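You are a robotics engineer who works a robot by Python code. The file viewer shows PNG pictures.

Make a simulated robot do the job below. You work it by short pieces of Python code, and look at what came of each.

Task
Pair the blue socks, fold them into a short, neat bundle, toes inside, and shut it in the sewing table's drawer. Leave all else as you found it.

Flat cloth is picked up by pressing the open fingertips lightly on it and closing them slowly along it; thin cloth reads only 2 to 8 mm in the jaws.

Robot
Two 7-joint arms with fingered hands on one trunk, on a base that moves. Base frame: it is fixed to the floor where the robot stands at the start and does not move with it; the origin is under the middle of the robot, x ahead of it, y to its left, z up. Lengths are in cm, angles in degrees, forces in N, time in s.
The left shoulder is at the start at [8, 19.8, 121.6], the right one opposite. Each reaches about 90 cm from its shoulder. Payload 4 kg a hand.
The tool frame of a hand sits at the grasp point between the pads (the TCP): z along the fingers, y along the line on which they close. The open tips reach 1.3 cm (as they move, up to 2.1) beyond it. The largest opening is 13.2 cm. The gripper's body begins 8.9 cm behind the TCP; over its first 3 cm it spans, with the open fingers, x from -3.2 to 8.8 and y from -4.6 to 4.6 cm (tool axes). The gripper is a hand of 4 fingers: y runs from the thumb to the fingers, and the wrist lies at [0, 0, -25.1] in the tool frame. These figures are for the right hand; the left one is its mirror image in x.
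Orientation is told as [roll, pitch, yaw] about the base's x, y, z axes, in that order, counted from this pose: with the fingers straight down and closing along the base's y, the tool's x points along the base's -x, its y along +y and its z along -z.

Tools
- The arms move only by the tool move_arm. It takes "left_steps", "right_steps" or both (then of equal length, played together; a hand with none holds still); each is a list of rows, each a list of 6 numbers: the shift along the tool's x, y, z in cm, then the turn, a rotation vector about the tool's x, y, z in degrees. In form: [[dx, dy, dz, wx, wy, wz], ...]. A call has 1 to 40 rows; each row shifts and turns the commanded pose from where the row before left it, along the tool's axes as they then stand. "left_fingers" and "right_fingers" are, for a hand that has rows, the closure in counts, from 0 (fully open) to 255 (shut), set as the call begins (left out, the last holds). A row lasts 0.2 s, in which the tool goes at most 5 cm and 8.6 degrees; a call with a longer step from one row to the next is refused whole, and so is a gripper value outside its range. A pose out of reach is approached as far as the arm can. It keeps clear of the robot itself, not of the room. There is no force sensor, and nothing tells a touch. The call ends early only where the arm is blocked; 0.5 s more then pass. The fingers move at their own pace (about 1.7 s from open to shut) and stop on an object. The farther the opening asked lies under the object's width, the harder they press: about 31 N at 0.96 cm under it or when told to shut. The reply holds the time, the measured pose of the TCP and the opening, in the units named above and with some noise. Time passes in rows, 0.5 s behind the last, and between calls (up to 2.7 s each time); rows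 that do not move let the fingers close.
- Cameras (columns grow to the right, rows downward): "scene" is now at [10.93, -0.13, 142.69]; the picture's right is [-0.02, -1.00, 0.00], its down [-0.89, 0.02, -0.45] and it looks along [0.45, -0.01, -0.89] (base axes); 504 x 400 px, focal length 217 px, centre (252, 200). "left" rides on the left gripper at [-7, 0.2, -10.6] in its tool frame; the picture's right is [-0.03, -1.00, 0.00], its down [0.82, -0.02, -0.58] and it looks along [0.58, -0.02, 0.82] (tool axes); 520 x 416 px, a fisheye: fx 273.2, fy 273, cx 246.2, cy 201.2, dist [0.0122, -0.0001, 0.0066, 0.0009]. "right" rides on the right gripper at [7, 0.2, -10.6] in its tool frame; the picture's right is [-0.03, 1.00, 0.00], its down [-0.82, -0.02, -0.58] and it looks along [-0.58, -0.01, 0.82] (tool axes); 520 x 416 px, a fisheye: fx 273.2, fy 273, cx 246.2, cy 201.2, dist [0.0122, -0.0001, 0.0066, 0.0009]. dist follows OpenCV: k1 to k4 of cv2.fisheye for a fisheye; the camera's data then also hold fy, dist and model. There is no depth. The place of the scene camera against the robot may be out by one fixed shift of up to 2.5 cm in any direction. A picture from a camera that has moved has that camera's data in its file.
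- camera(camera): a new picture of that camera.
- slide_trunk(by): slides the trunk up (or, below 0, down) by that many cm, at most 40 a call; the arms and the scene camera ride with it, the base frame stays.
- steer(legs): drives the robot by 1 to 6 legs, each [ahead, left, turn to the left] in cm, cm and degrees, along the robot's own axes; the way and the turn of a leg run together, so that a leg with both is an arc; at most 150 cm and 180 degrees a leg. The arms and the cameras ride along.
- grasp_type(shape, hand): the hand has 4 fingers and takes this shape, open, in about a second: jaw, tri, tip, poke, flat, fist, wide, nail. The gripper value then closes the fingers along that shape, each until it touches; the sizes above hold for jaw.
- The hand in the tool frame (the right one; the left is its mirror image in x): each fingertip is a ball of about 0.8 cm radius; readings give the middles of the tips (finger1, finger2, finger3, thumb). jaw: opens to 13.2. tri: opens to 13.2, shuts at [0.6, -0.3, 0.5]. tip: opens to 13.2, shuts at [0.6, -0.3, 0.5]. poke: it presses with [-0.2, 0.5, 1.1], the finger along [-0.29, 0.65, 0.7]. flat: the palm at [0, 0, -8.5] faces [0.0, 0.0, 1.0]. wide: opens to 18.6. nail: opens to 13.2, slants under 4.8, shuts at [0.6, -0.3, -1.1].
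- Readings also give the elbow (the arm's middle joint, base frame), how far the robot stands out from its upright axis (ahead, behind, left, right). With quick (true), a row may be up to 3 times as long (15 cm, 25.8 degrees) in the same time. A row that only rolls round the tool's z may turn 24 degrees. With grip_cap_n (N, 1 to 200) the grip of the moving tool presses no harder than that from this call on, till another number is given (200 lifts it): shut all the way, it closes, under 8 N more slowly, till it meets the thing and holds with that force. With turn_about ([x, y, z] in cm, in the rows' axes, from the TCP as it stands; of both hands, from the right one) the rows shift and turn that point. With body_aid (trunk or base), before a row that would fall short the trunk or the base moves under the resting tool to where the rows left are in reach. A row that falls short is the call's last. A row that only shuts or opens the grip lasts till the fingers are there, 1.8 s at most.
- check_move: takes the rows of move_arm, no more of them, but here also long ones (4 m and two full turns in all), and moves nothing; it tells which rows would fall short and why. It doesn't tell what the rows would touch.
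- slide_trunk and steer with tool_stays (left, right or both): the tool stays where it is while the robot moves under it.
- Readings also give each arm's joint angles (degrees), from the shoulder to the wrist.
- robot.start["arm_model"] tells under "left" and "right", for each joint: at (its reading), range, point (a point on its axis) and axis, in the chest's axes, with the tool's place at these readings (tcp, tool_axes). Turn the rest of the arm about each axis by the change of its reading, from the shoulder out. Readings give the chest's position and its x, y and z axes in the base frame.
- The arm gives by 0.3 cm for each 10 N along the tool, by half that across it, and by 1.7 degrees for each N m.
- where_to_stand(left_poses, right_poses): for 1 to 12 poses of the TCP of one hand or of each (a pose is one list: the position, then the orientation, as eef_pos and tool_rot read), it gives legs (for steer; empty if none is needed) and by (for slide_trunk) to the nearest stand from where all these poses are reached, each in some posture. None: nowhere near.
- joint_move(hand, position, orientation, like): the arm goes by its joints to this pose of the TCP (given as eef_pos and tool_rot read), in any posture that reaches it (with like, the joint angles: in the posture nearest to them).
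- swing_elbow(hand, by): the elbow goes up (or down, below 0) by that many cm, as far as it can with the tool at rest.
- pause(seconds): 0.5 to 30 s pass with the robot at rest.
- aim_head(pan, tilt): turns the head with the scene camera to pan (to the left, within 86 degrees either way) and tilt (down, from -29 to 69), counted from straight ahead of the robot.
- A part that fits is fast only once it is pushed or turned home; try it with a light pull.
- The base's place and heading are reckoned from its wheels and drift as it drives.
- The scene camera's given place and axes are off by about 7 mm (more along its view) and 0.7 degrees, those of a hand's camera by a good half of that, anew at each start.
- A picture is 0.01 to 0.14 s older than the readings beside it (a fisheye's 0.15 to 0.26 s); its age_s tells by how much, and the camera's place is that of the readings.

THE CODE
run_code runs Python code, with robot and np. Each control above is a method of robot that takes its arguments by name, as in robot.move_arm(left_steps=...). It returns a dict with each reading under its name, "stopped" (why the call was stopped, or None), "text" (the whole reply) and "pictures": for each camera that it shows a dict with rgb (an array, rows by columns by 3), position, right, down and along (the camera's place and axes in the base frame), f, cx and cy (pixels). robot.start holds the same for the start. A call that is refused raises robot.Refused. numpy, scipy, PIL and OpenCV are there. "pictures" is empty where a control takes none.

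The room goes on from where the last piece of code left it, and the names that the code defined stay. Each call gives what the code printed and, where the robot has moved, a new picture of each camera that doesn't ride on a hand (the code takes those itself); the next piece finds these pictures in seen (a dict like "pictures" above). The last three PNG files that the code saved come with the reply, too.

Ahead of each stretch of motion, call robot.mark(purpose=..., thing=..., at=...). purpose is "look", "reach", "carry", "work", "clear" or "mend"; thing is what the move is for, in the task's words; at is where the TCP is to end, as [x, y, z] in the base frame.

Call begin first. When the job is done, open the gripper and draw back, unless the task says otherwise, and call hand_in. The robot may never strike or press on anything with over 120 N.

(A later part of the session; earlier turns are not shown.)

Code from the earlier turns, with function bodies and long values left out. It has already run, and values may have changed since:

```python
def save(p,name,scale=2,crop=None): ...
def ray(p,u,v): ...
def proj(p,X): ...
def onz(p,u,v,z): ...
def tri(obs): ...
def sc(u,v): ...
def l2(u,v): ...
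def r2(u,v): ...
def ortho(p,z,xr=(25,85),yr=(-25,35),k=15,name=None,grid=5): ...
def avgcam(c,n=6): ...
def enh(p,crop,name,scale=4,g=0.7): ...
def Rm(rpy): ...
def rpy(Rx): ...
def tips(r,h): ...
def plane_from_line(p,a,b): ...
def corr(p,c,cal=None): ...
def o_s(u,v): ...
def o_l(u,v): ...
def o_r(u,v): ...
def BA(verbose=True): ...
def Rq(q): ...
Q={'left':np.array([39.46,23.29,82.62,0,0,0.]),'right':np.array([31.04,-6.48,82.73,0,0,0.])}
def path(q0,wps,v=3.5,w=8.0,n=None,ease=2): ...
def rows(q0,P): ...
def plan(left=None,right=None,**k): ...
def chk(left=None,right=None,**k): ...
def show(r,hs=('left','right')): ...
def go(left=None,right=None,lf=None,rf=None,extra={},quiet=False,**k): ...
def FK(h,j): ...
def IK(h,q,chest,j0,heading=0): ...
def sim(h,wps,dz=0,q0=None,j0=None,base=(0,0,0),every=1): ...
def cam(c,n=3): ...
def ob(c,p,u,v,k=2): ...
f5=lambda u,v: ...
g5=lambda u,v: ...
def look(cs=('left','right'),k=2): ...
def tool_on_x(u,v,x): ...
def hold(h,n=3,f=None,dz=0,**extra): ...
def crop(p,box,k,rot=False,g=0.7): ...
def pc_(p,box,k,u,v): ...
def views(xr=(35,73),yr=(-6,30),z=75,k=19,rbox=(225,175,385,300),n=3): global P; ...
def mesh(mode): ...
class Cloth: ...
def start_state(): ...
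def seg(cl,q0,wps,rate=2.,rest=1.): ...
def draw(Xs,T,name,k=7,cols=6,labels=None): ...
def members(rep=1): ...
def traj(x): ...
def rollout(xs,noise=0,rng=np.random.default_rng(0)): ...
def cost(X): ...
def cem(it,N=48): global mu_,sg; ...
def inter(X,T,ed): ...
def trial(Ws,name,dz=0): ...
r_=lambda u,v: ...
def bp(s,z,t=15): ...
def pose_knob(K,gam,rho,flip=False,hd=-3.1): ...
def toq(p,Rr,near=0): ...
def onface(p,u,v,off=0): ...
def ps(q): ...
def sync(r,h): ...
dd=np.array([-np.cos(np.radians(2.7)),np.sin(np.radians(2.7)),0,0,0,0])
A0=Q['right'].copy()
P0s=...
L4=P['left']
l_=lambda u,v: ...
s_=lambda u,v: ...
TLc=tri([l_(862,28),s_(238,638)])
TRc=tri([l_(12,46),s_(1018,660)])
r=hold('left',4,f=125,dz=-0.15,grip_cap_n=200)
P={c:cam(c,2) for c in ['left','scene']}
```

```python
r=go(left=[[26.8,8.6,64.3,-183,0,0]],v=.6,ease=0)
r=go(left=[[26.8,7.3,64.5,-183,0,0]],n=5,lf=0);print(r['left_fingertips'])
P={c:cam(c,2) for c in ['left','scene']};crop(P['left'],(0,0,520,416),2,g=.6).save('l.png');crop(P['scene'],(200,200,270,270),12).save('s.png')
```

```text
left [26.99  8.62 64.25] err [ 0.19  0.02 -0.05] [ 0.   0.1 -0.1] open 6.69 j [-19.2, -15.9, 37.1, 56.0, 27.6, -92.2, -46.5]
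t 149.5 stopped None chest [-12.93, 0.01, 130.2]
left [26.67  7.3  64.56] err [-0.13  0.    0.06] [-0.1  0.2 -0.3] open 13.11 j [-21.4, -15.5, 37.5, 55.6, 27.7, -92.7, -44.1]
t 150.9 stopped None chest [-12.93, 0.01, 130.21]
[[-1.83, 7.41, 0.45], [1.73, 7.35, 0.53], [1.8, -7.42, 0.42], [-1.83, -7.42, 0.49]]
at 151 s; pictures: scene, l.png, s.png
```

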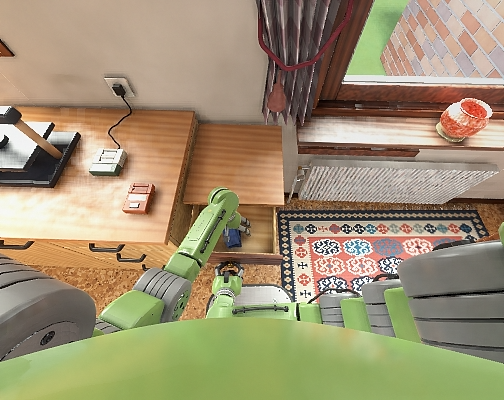

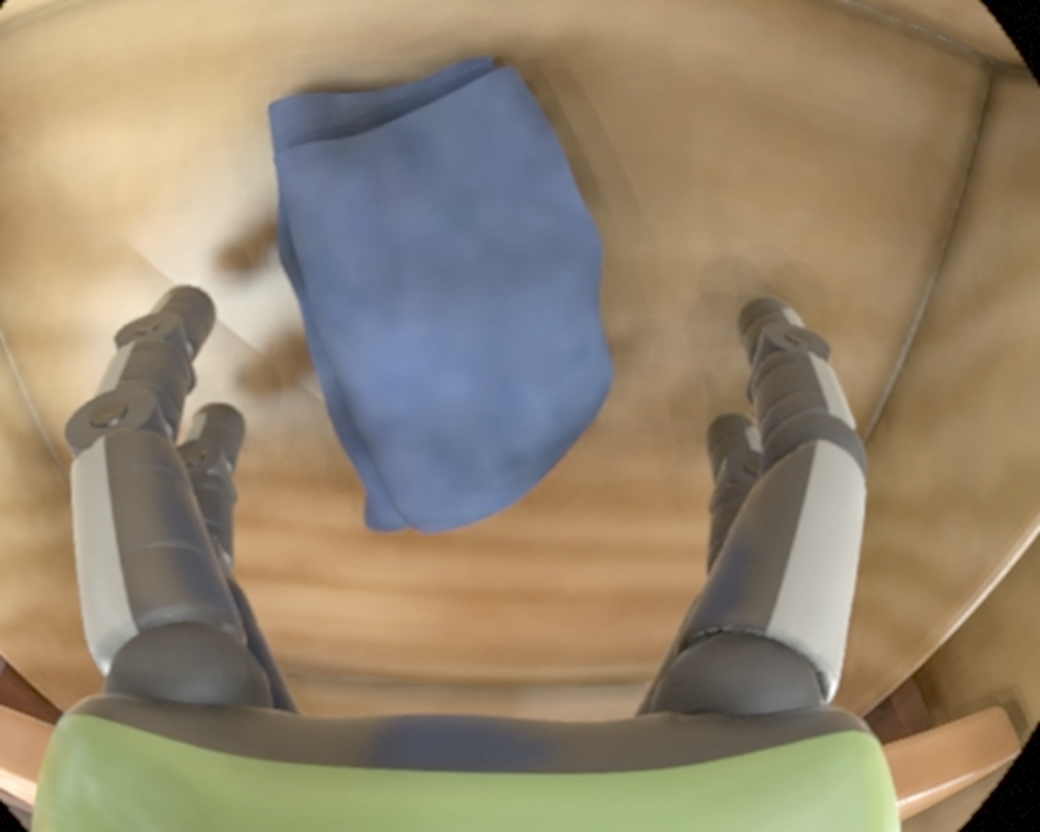

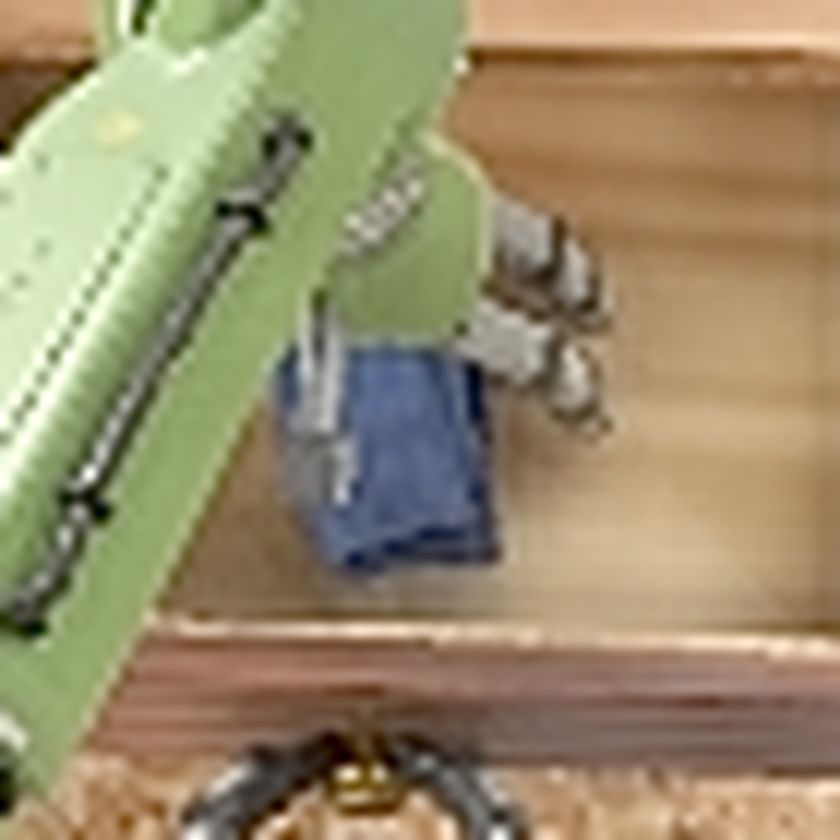

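```python
La=P['left']
robot.mark(purpose="clear",thing="bundle of blue socks",at=[28,17,86])
r=go(left=[[26.8,7.6,73,-183,0,0],[27.2,11,81,-183,0,0],[28,17,86,-183,0,0]],v=3,w=6)
P={c:cam(c,8) for c in ['left','scene']};save(P['left'],'r.png')
u,v=proj(P['left'],[25,7,64]);bl=(int(u-55),int(v-55));crop(P['left'],bl+(bl[0]+110,bl[1]+110),9,g=.6).save('l.png')
bs=(210,212);crop(P['scene'],(210,212,255,257),22,g=.65).save('s.png')
```

```text
left [27.98 17.19 85.99] err [-0.02  0.19 -0.01] [-0.2  0.2 -0.3] open 13.12 j [-4.6, -36.7, 73.2, 71.1, 52.4, -137.6, -36.4]
t 153.5 stopped None chest [-12.94, 0.04, 130.21]
at 154 s; pictures: scene, r.png, l.png, s.png
```

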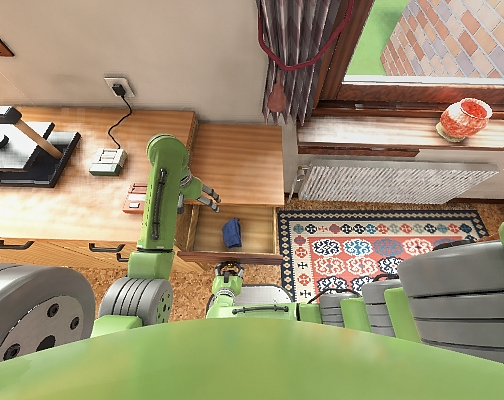

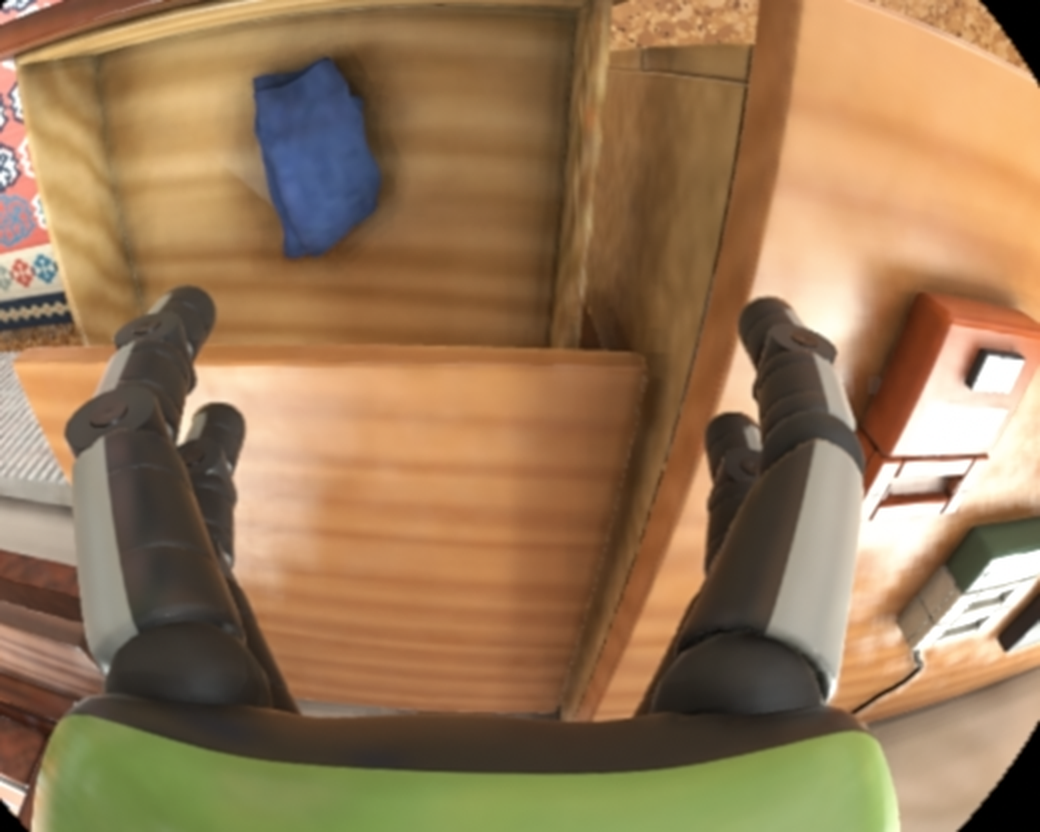

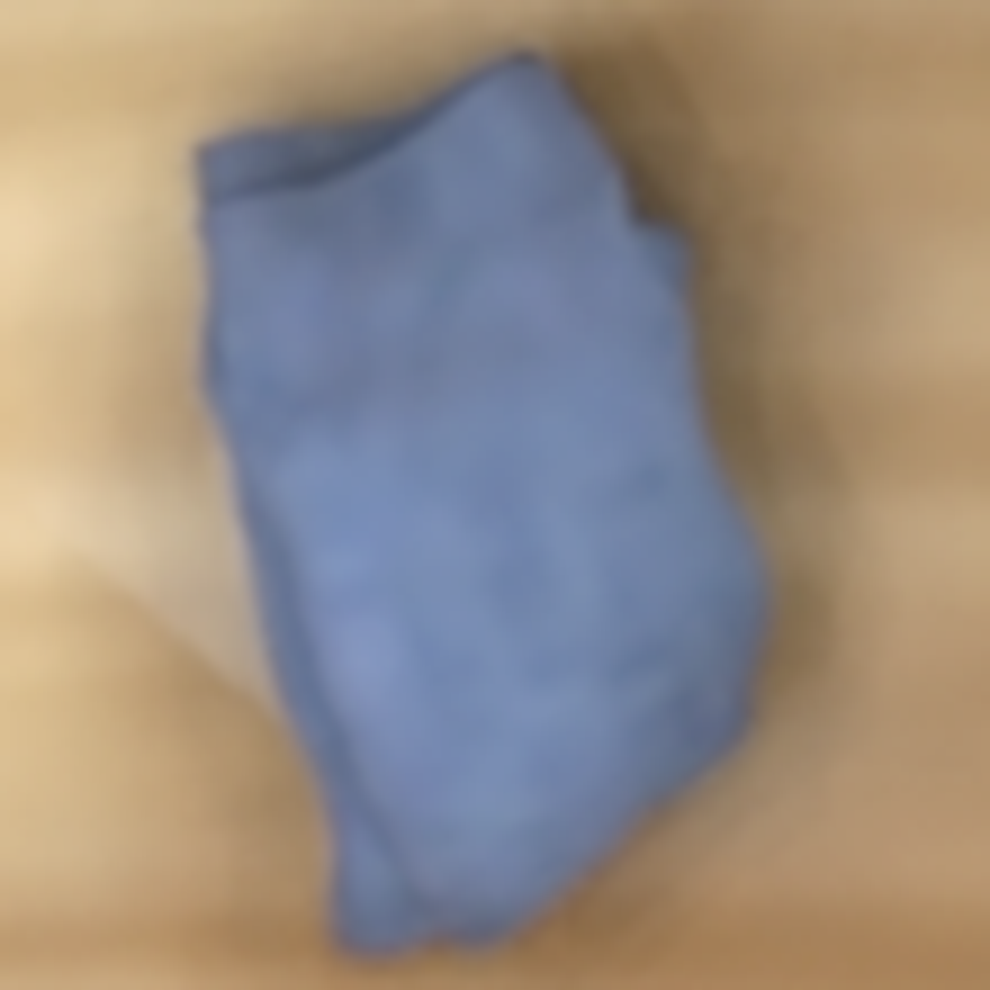

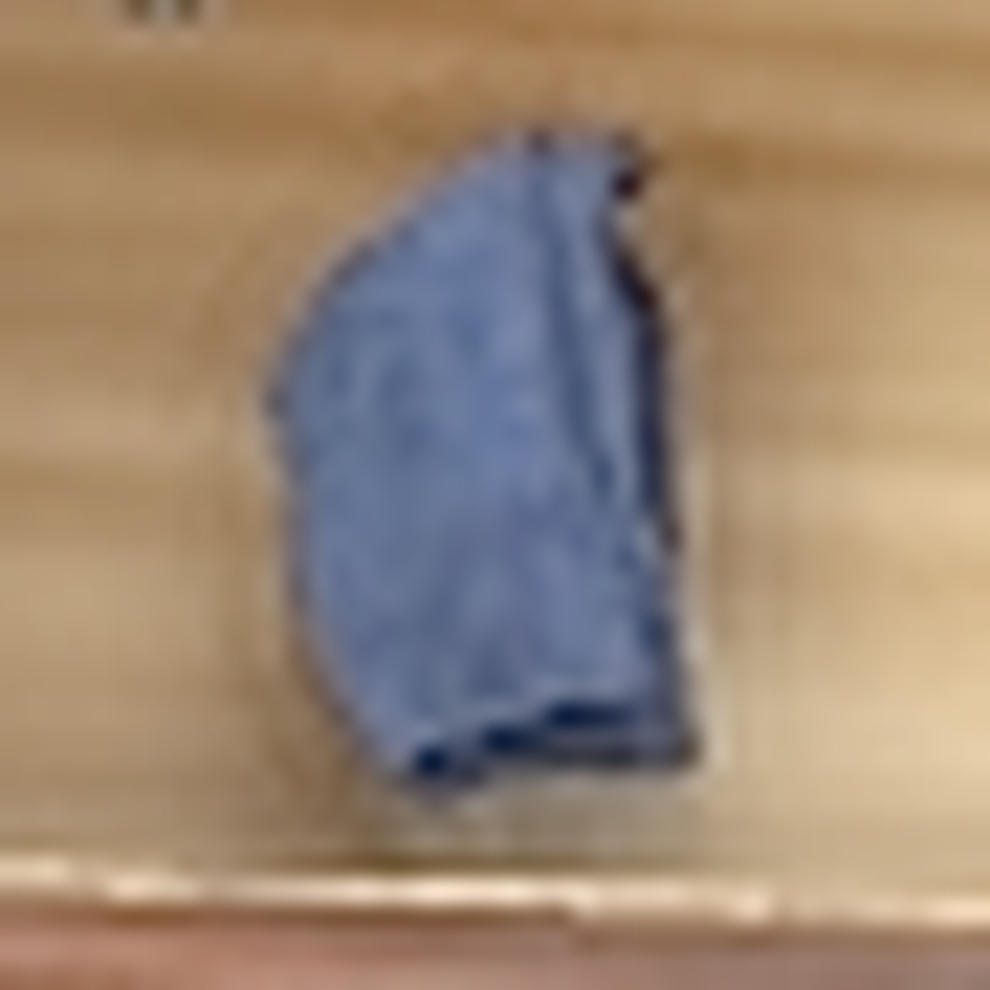

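```python
print(Q, A0, dd)
import inspect
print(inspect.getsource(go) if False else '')
c=chk(right=[list(A0-0.2*dd)])
print(c['text'][:600])
P['scene']=cam('scene',4); P['left']=cam('left',4); P['right']=cam('right',4)
save(P['scene'],'s.png',2); save(P['left'],'l.png',2); save(P['right'],'r.png',2)
```

```text
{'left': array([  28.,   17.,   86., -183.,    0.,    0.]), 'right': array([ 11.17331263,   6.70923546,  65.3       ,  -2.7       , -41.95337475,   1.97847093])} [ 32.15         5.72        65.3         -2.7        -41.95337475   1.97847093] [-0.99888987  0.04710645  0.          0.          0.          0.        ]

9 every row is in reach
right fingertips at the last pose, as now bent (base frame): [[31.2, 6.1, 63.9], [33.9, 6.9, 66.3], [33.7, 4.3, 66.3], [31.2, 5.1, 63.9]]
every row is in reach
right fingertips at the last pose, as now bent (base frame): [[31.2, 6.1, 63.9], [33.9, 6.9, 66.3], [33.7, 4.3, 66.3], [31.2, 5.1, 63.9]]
at 154 s; pictures: scene, s.png, l.png, r.png
```

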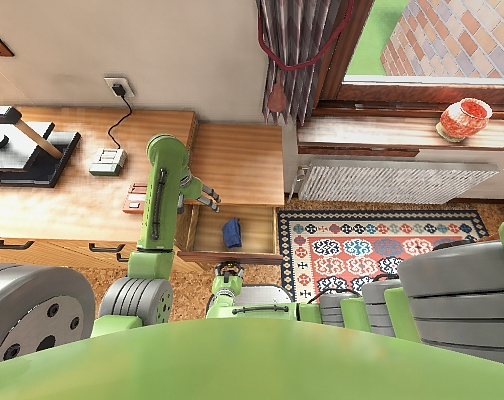

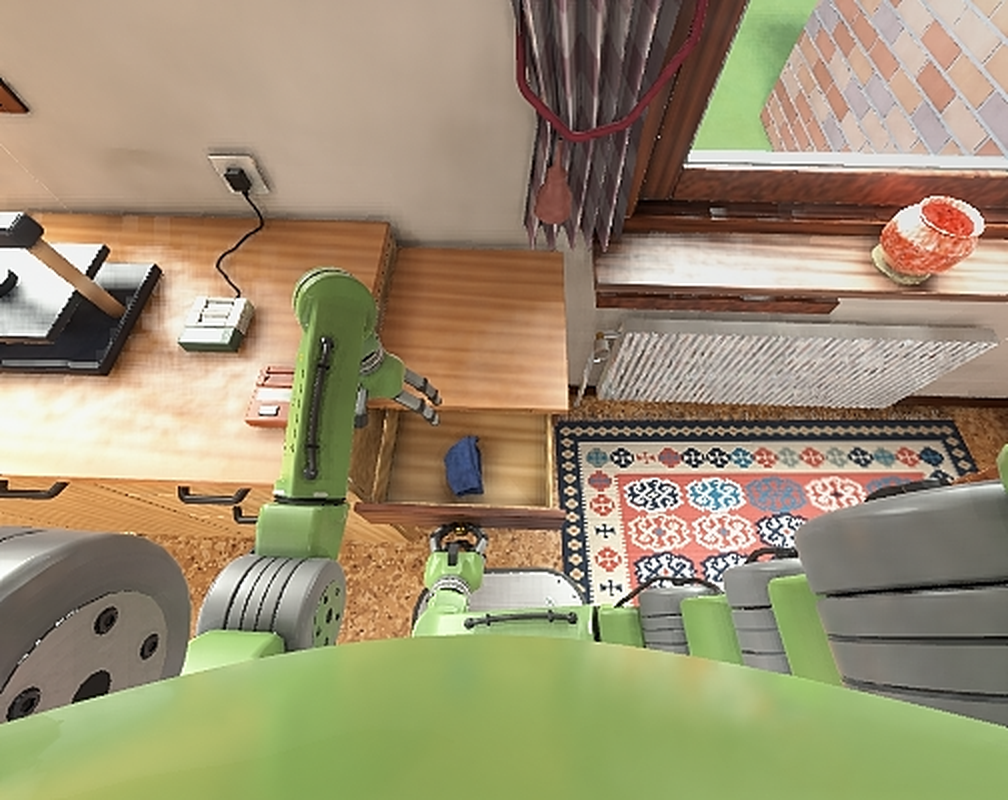

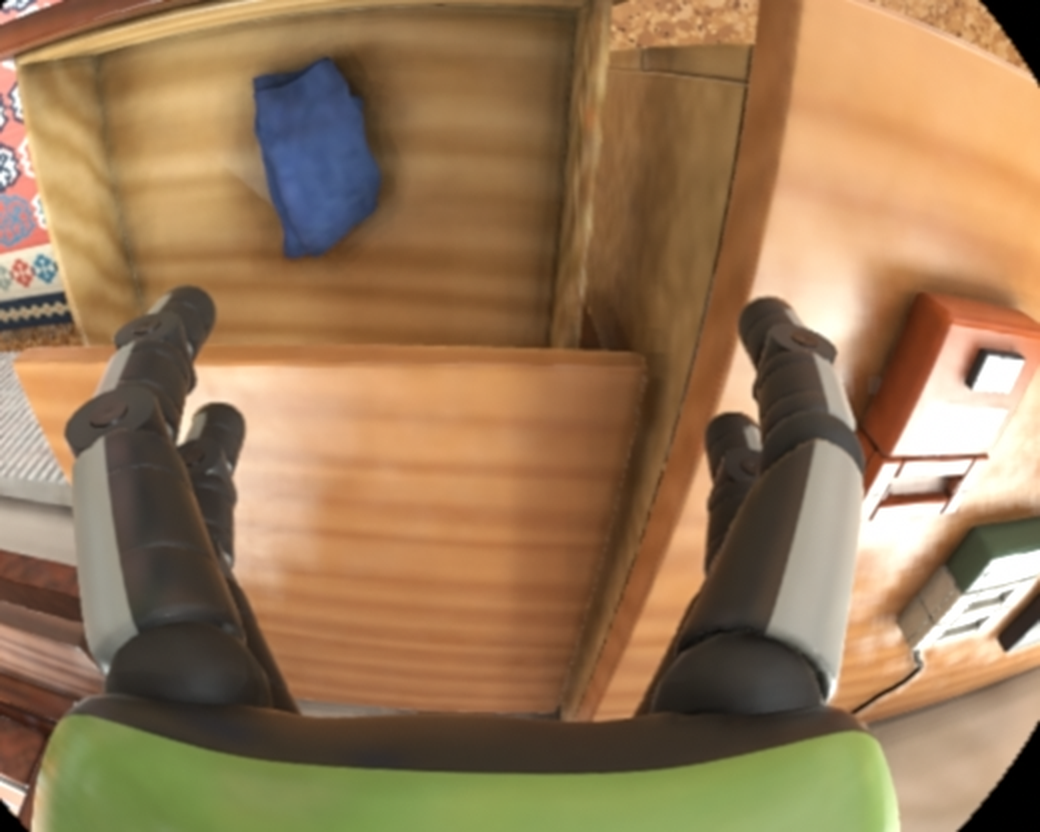

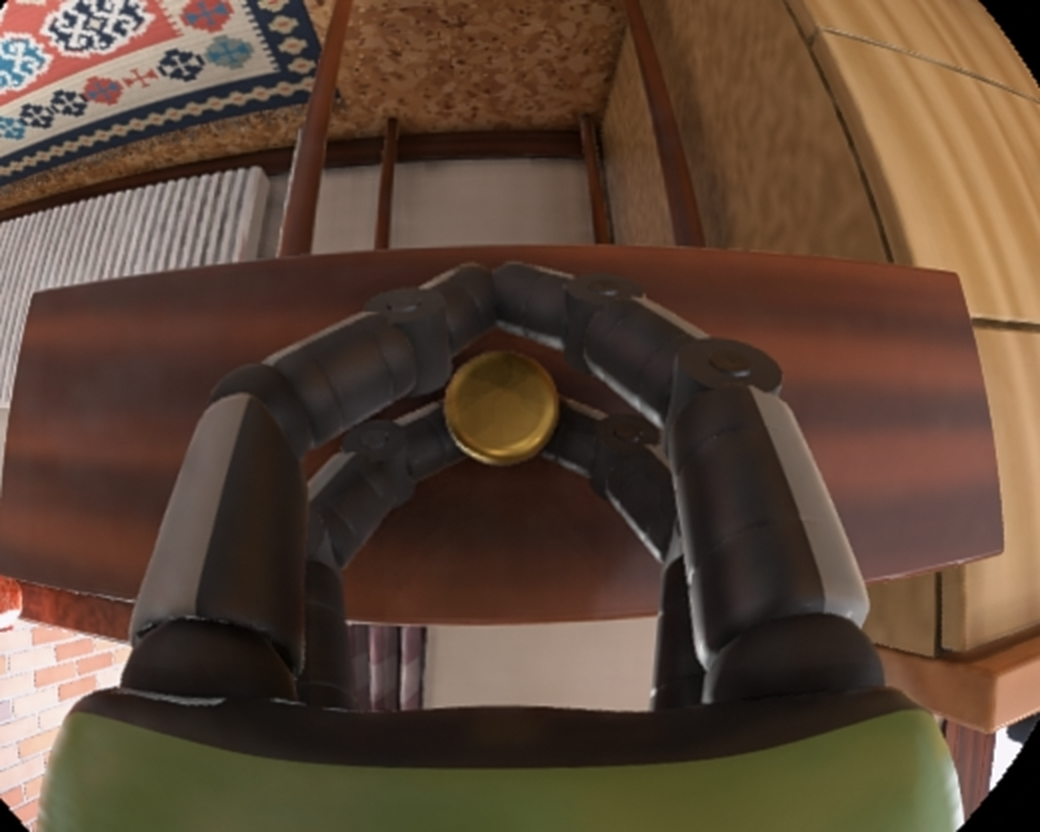

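```python
from PIL import Image
a=Image.fromarray(np.clip(P['left']['rgb'],0,255).astype('uint8')).crop((110,15,210,140)).resize((800,1000),Image.BICUBIC)
a=Image.fromarray((255*(np.array(a)/255.)**0.7).astype('uint8')); a.save('l.png')
b=Image.fromarray(np.clip(P['scene']['rgb'],0,255).astype('uint8')).crop((210,210,256,256)).resize((920,920),Image.BICUBIC)
b=Image.fromarray((255*(np.array(b)/255.)**0.7).astype('uint8')); b.save('s.png')
print(P['left']['position'],P['scene']['position'])
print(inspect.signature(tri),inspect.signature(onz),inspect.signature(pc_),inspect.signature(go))
```

```text
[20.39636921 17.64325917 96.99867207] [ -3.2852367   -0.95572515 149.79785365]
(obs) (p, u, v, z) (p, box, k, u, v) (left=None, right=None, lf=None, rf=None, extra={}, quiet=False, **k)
at 154 s; pictures: l.png, s.png
```

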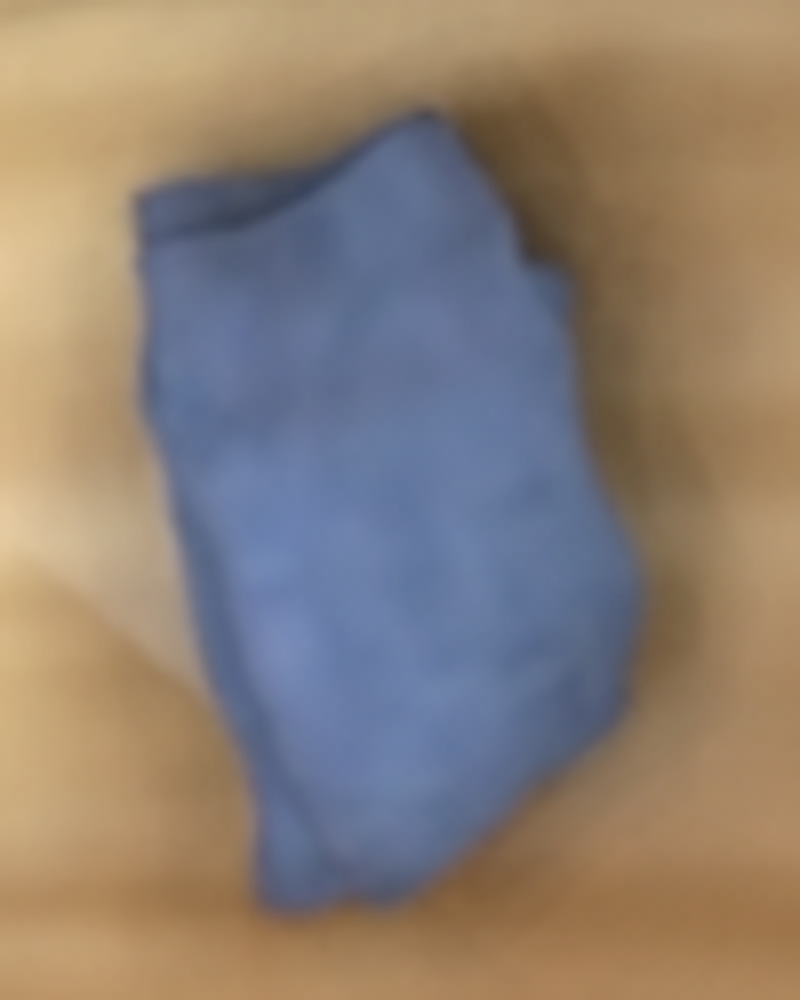

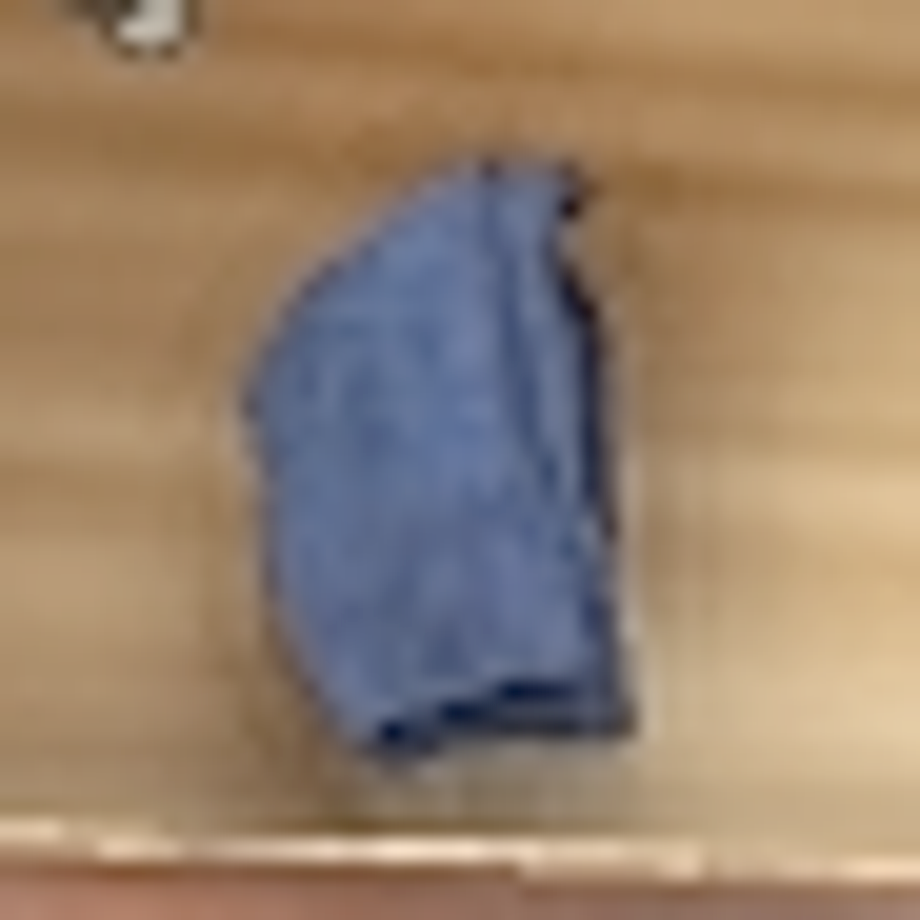

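```python
L=lambda u,v:(P['left'],110+u/8-0.5,15+v/8-0.5)
S=lambda u,v:(P['scene'],210+u/20-0.5,210+v/20-0.5)
for n,l,s in [('cuff left',(430,112),(365,745)),('cuff right low',(138,192),(630,730)),('cuff right up',(145,245),(590,680)),('back right',(262,905),(575,170)),('back top',(385,900),(480,170)),('left bulge',(640,600),(250,410))]:
    try: print(n,tri([L(*l),S(*s)]))
    except Exception as e: print(n,e)
```

```text
cuff left (array([18.99,  8.15, 64.35]), [0.01, 0.01])
cuff right low (array([19.45,  2.96, 63.18]), [0.05, 0.05])
cuff right up (array([20.22,  3.64, 64.57]), [0.07, 0.07])
back right (array([30.89,  4.03, 65.12]), [0.02, 0.02])
back top (array([31.07,  6.03, 64.85]), [0.04, 0.04])
left bulge (array([26.49, 10.66, 63.93]), [0.35, 0.35])
at 154 s; pictures: none, as the robot has not moved
```

```python
T=A0-0.15*dd
robot.mark(purpose="work",thing="sewing table's drawer",at=[float(v) for v in T[:3]])
r=go(right=[list(T)],v=1.5,ease=4)
print(r['text'][:1500] if isinstance(r,dict) else r)
P['left2']=cam('left',4); P['right2']=cam('right',4)
save(P['left2'],'l.png',2); save(P['right2'],'r.png',2)
```

```text
right [31.88  5.7  65.51] err [-0.42 -0.01  0.21] [-0.1  0.2 -0. ] open 0.5 j [-52.2, 0.4, 4.9, 66.6, 120.3, 62.5, 148.7]
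t 157.7 stopped None chest [-12.95, -0.04, 130.32]
t: 157.7
left_eef_pos: [27.84, 16.95, 86.04]
left_tool_rot: [0.1, -0.2, 176.7]
left_opening: 13.12
left_shape: jaw
left_fingertips: [[-1.83, 7.41, 0.45], [1.73, 7.35, 0.53], [1.85, -7.43, 0.57], [-1.83, -7.42, 0.49]]
left_joint angles: [-4.7, -36.5, 73.0, 71.0, 52.2, -137.5, -36.4]
left_elbow: [-2.15, 19.09, 105.22]
right_eef_pos: [31.88, 5.7, 65.51]
right_tool_rot: [-0.2, -41.8, -2.6]
right_opening: 0.5
right_shape: jaw
right_fingertips: [[1.82, 0.37, 0.38], [-1.81, 1.23, 0.38], [-1.86, -1.3, 0.33], [1.82, -0.58, 0.36]]
right_joint angles: [-52.2, 0.4, 4.9, 66.6, 120.3, 62.5, 148.7]
right_elbow: [-1.89, -15.39, 97.1]
right joints allow a turn about the tool's z of: [20.0, -340.0]
trunk travel left (down, up): [-71.2, 12.8]
robot x, y, heading: [-13.01, -0.01, 0.1]
stands out: [48.1, 27.5, 27.5, 29.2]
chest position: [-12.95, -0.04, 130.32]
chest axes: [[1.0, -0.0005, -0.0007], [0.0005, 1.0, -0.0006], [0.0007, 0.0006, 1.0]]
head pan, tilt: [-1.2, 63.0]
at 158 s; pictures: scene, l.png, r.png
```

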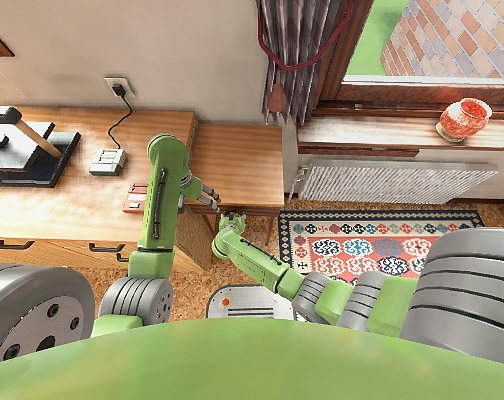

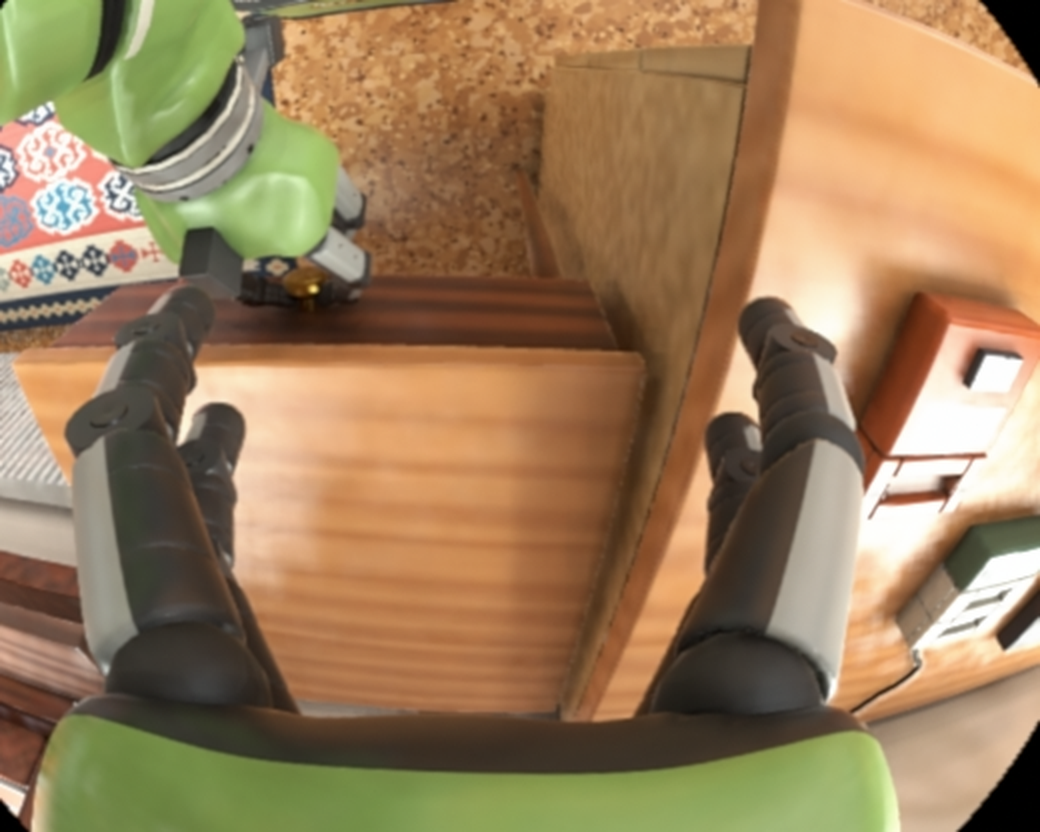

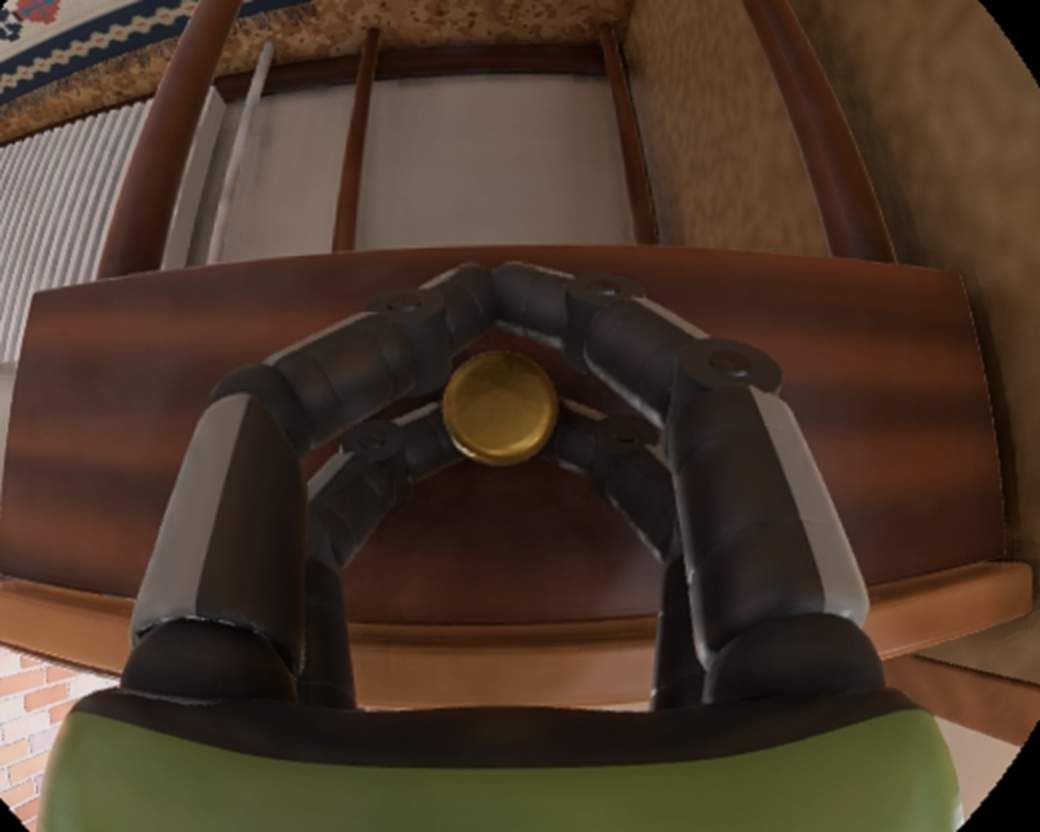

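```python
E=A0+12*dd; E[2]+=3
M=A0+4*dd; M[2]+=0.3
c=chk(right=[list(M),list(E)]); print(c['text'][:200])
robot.mark(purpose="clear",thing="sewing table's drawer",at=[float(v) for v in E[:3]])
r=go(right=[list(A0+0.25*dd)],rf=160,n=4)
print(r['right_opening'],r['right_fingertips'])
if r['right_opening']>3.6:
    r=go(right=[list(M),list(E)],rf=0,v=1.8,ease=3)
    print(r['right_opening'])
P['left3']=cam('left',4); P['right3']=cam('right',4)
save(P['left3'],'l.png',2); save(P['right3'],'r.png',2)
```

```text
6 every row is in reach
right fingertips at the last pose, as now bent (base frame): [[19.0, 6.7, 66.9], [21.7, 7.4, 69.3], [21.5, 4.9, 69.4], [19.0, 5.7, 66.9]]
every row is in reach
right fingertips at the last pose, as now bent (base frame): [[19.0, 6.7, 66.9], [21.7, 7.4, 69.3], [21.5, 4.9, 69.4], [19.0, 5.7, 66.9]]
right [31.89  5.69 65.45] err [-0.01 -0.04  0.15] [ 0.1 -0.   0.2] open 4.87 j [-52.6, 0.3, 4.9, 66.7, 119.9, 62.6, 149.2]
t 159.6 stopped None chest [-12.98, 0.08, 130.17]
4.87 [[1.79, 3.22, 0.53], [-1.77, 3.29, 0.55], [-1.79, -3.27, 0.54], [1.84, -3.29, 0.52]]
right [20.15  6.33 68.35] err [-0.01  0.04  0.05] [-0.1 -0.1 -0.1] open 13.12 j [-72.8, -13.0, 9.8, 81.3, 112.3, 84.6, 152.8]
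t 162.0 stopped None chest [-13.02, 0.06, 130.17]
13.12
at 162 s; pictures: scene, l.png, r.png
```

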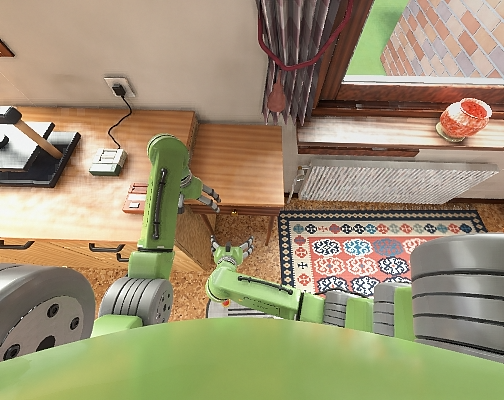

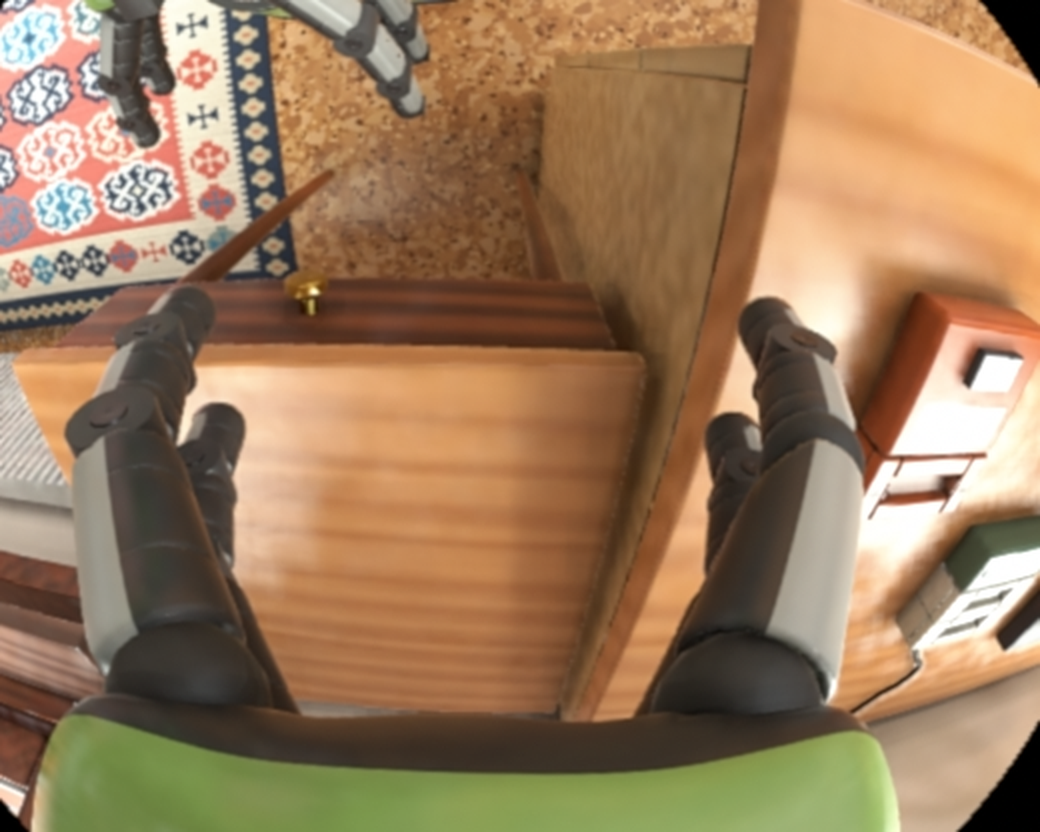

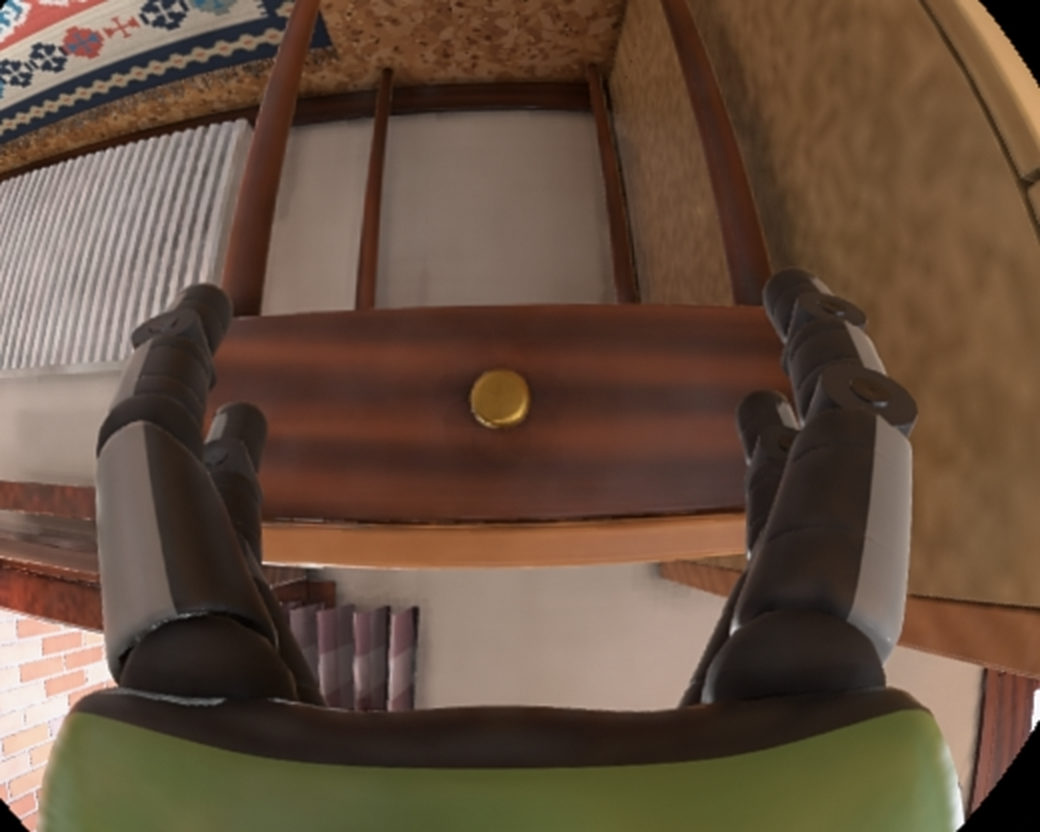

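```python
print(tri([(P['left3'],305/2-0.25,288/2-0.25),(P['right3'],499/2-0.25,398/2-0.25)]))
print('proj orig knob', proj(P['left3'],np.array([32.88,5.62,66.12])), proj(P['right3'],np.array([32.88,5.62,66.12])))
def cr(p,box,k):
    a=Image.fromarray(np.clip(p['rgb'],0,255).astype('uint8')).crop(box); return a.resize((a.width*k,a.height*k),Image.BICUBIC)
im=Image.new('RGB',(900,900))
im.paste(cr(P['left2'],(110,125,200,170),10),(0,0)); im.paste(cr(P['left3'],(110,125,200,170),10),(0,450)); im.save('k.png')
save(robot.start['pictures']['scene'],'s0.png',2)
P['scene3']=cam('scene',4); save(P['scene3'],'s.png',2)
```

```text
(array([33.09,  5.42, 65.8 ]), [0.1, 0.1])
proj orig knob [153.39674897 142.93767438] [250.33921968 201.94104045]
at 162 s; pictures: k.png, s0.png, s.png
```

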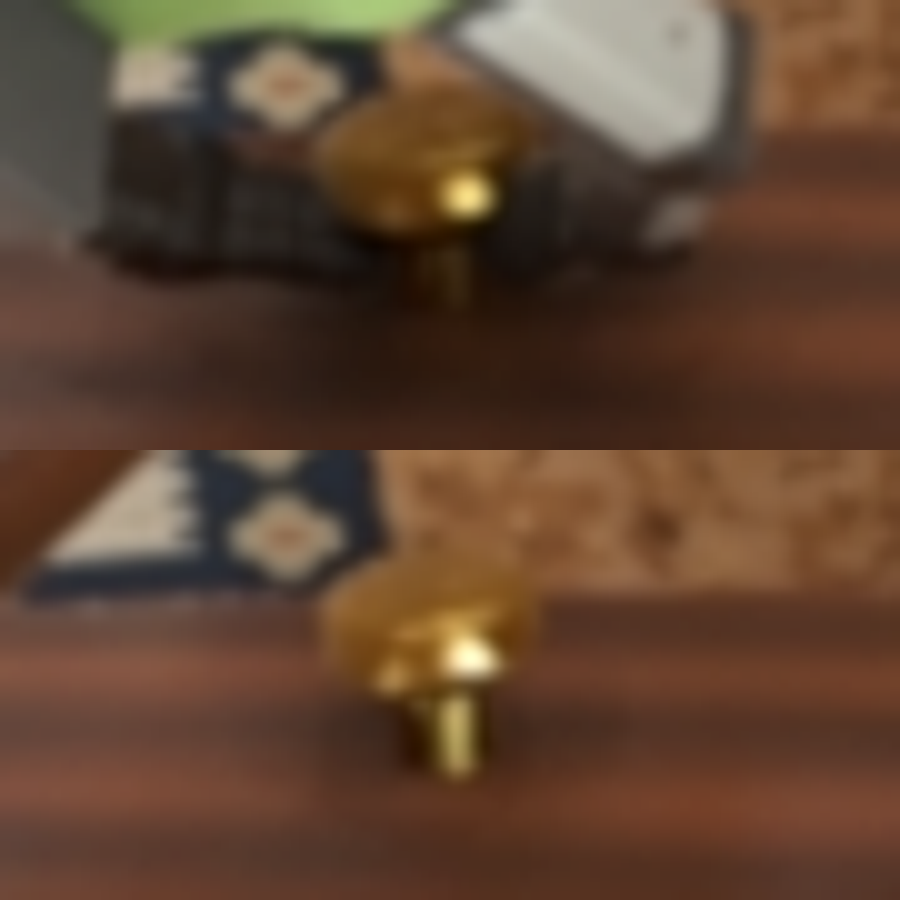

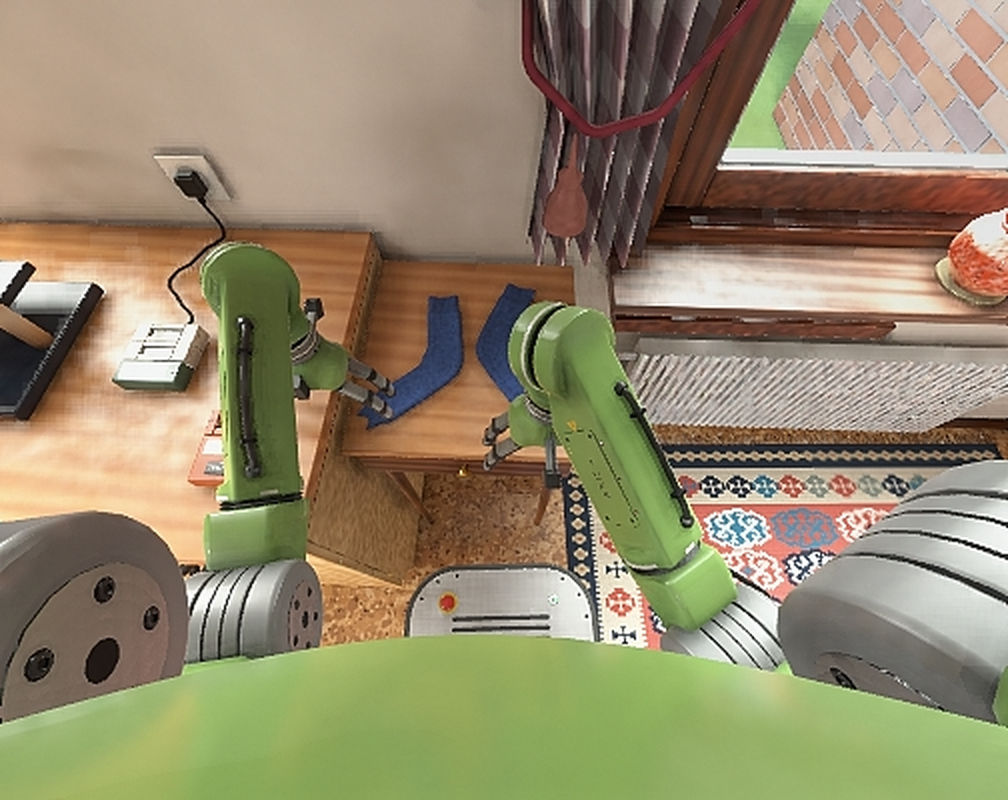

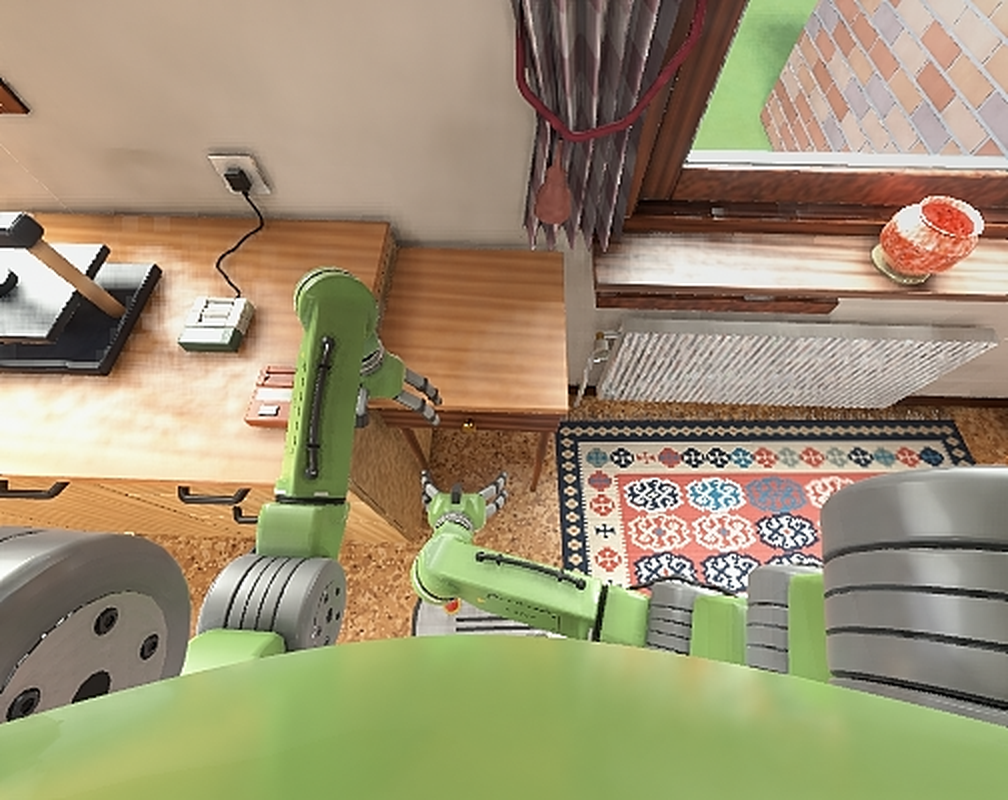

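Request:
hand_in()

```text
Handed in.
```

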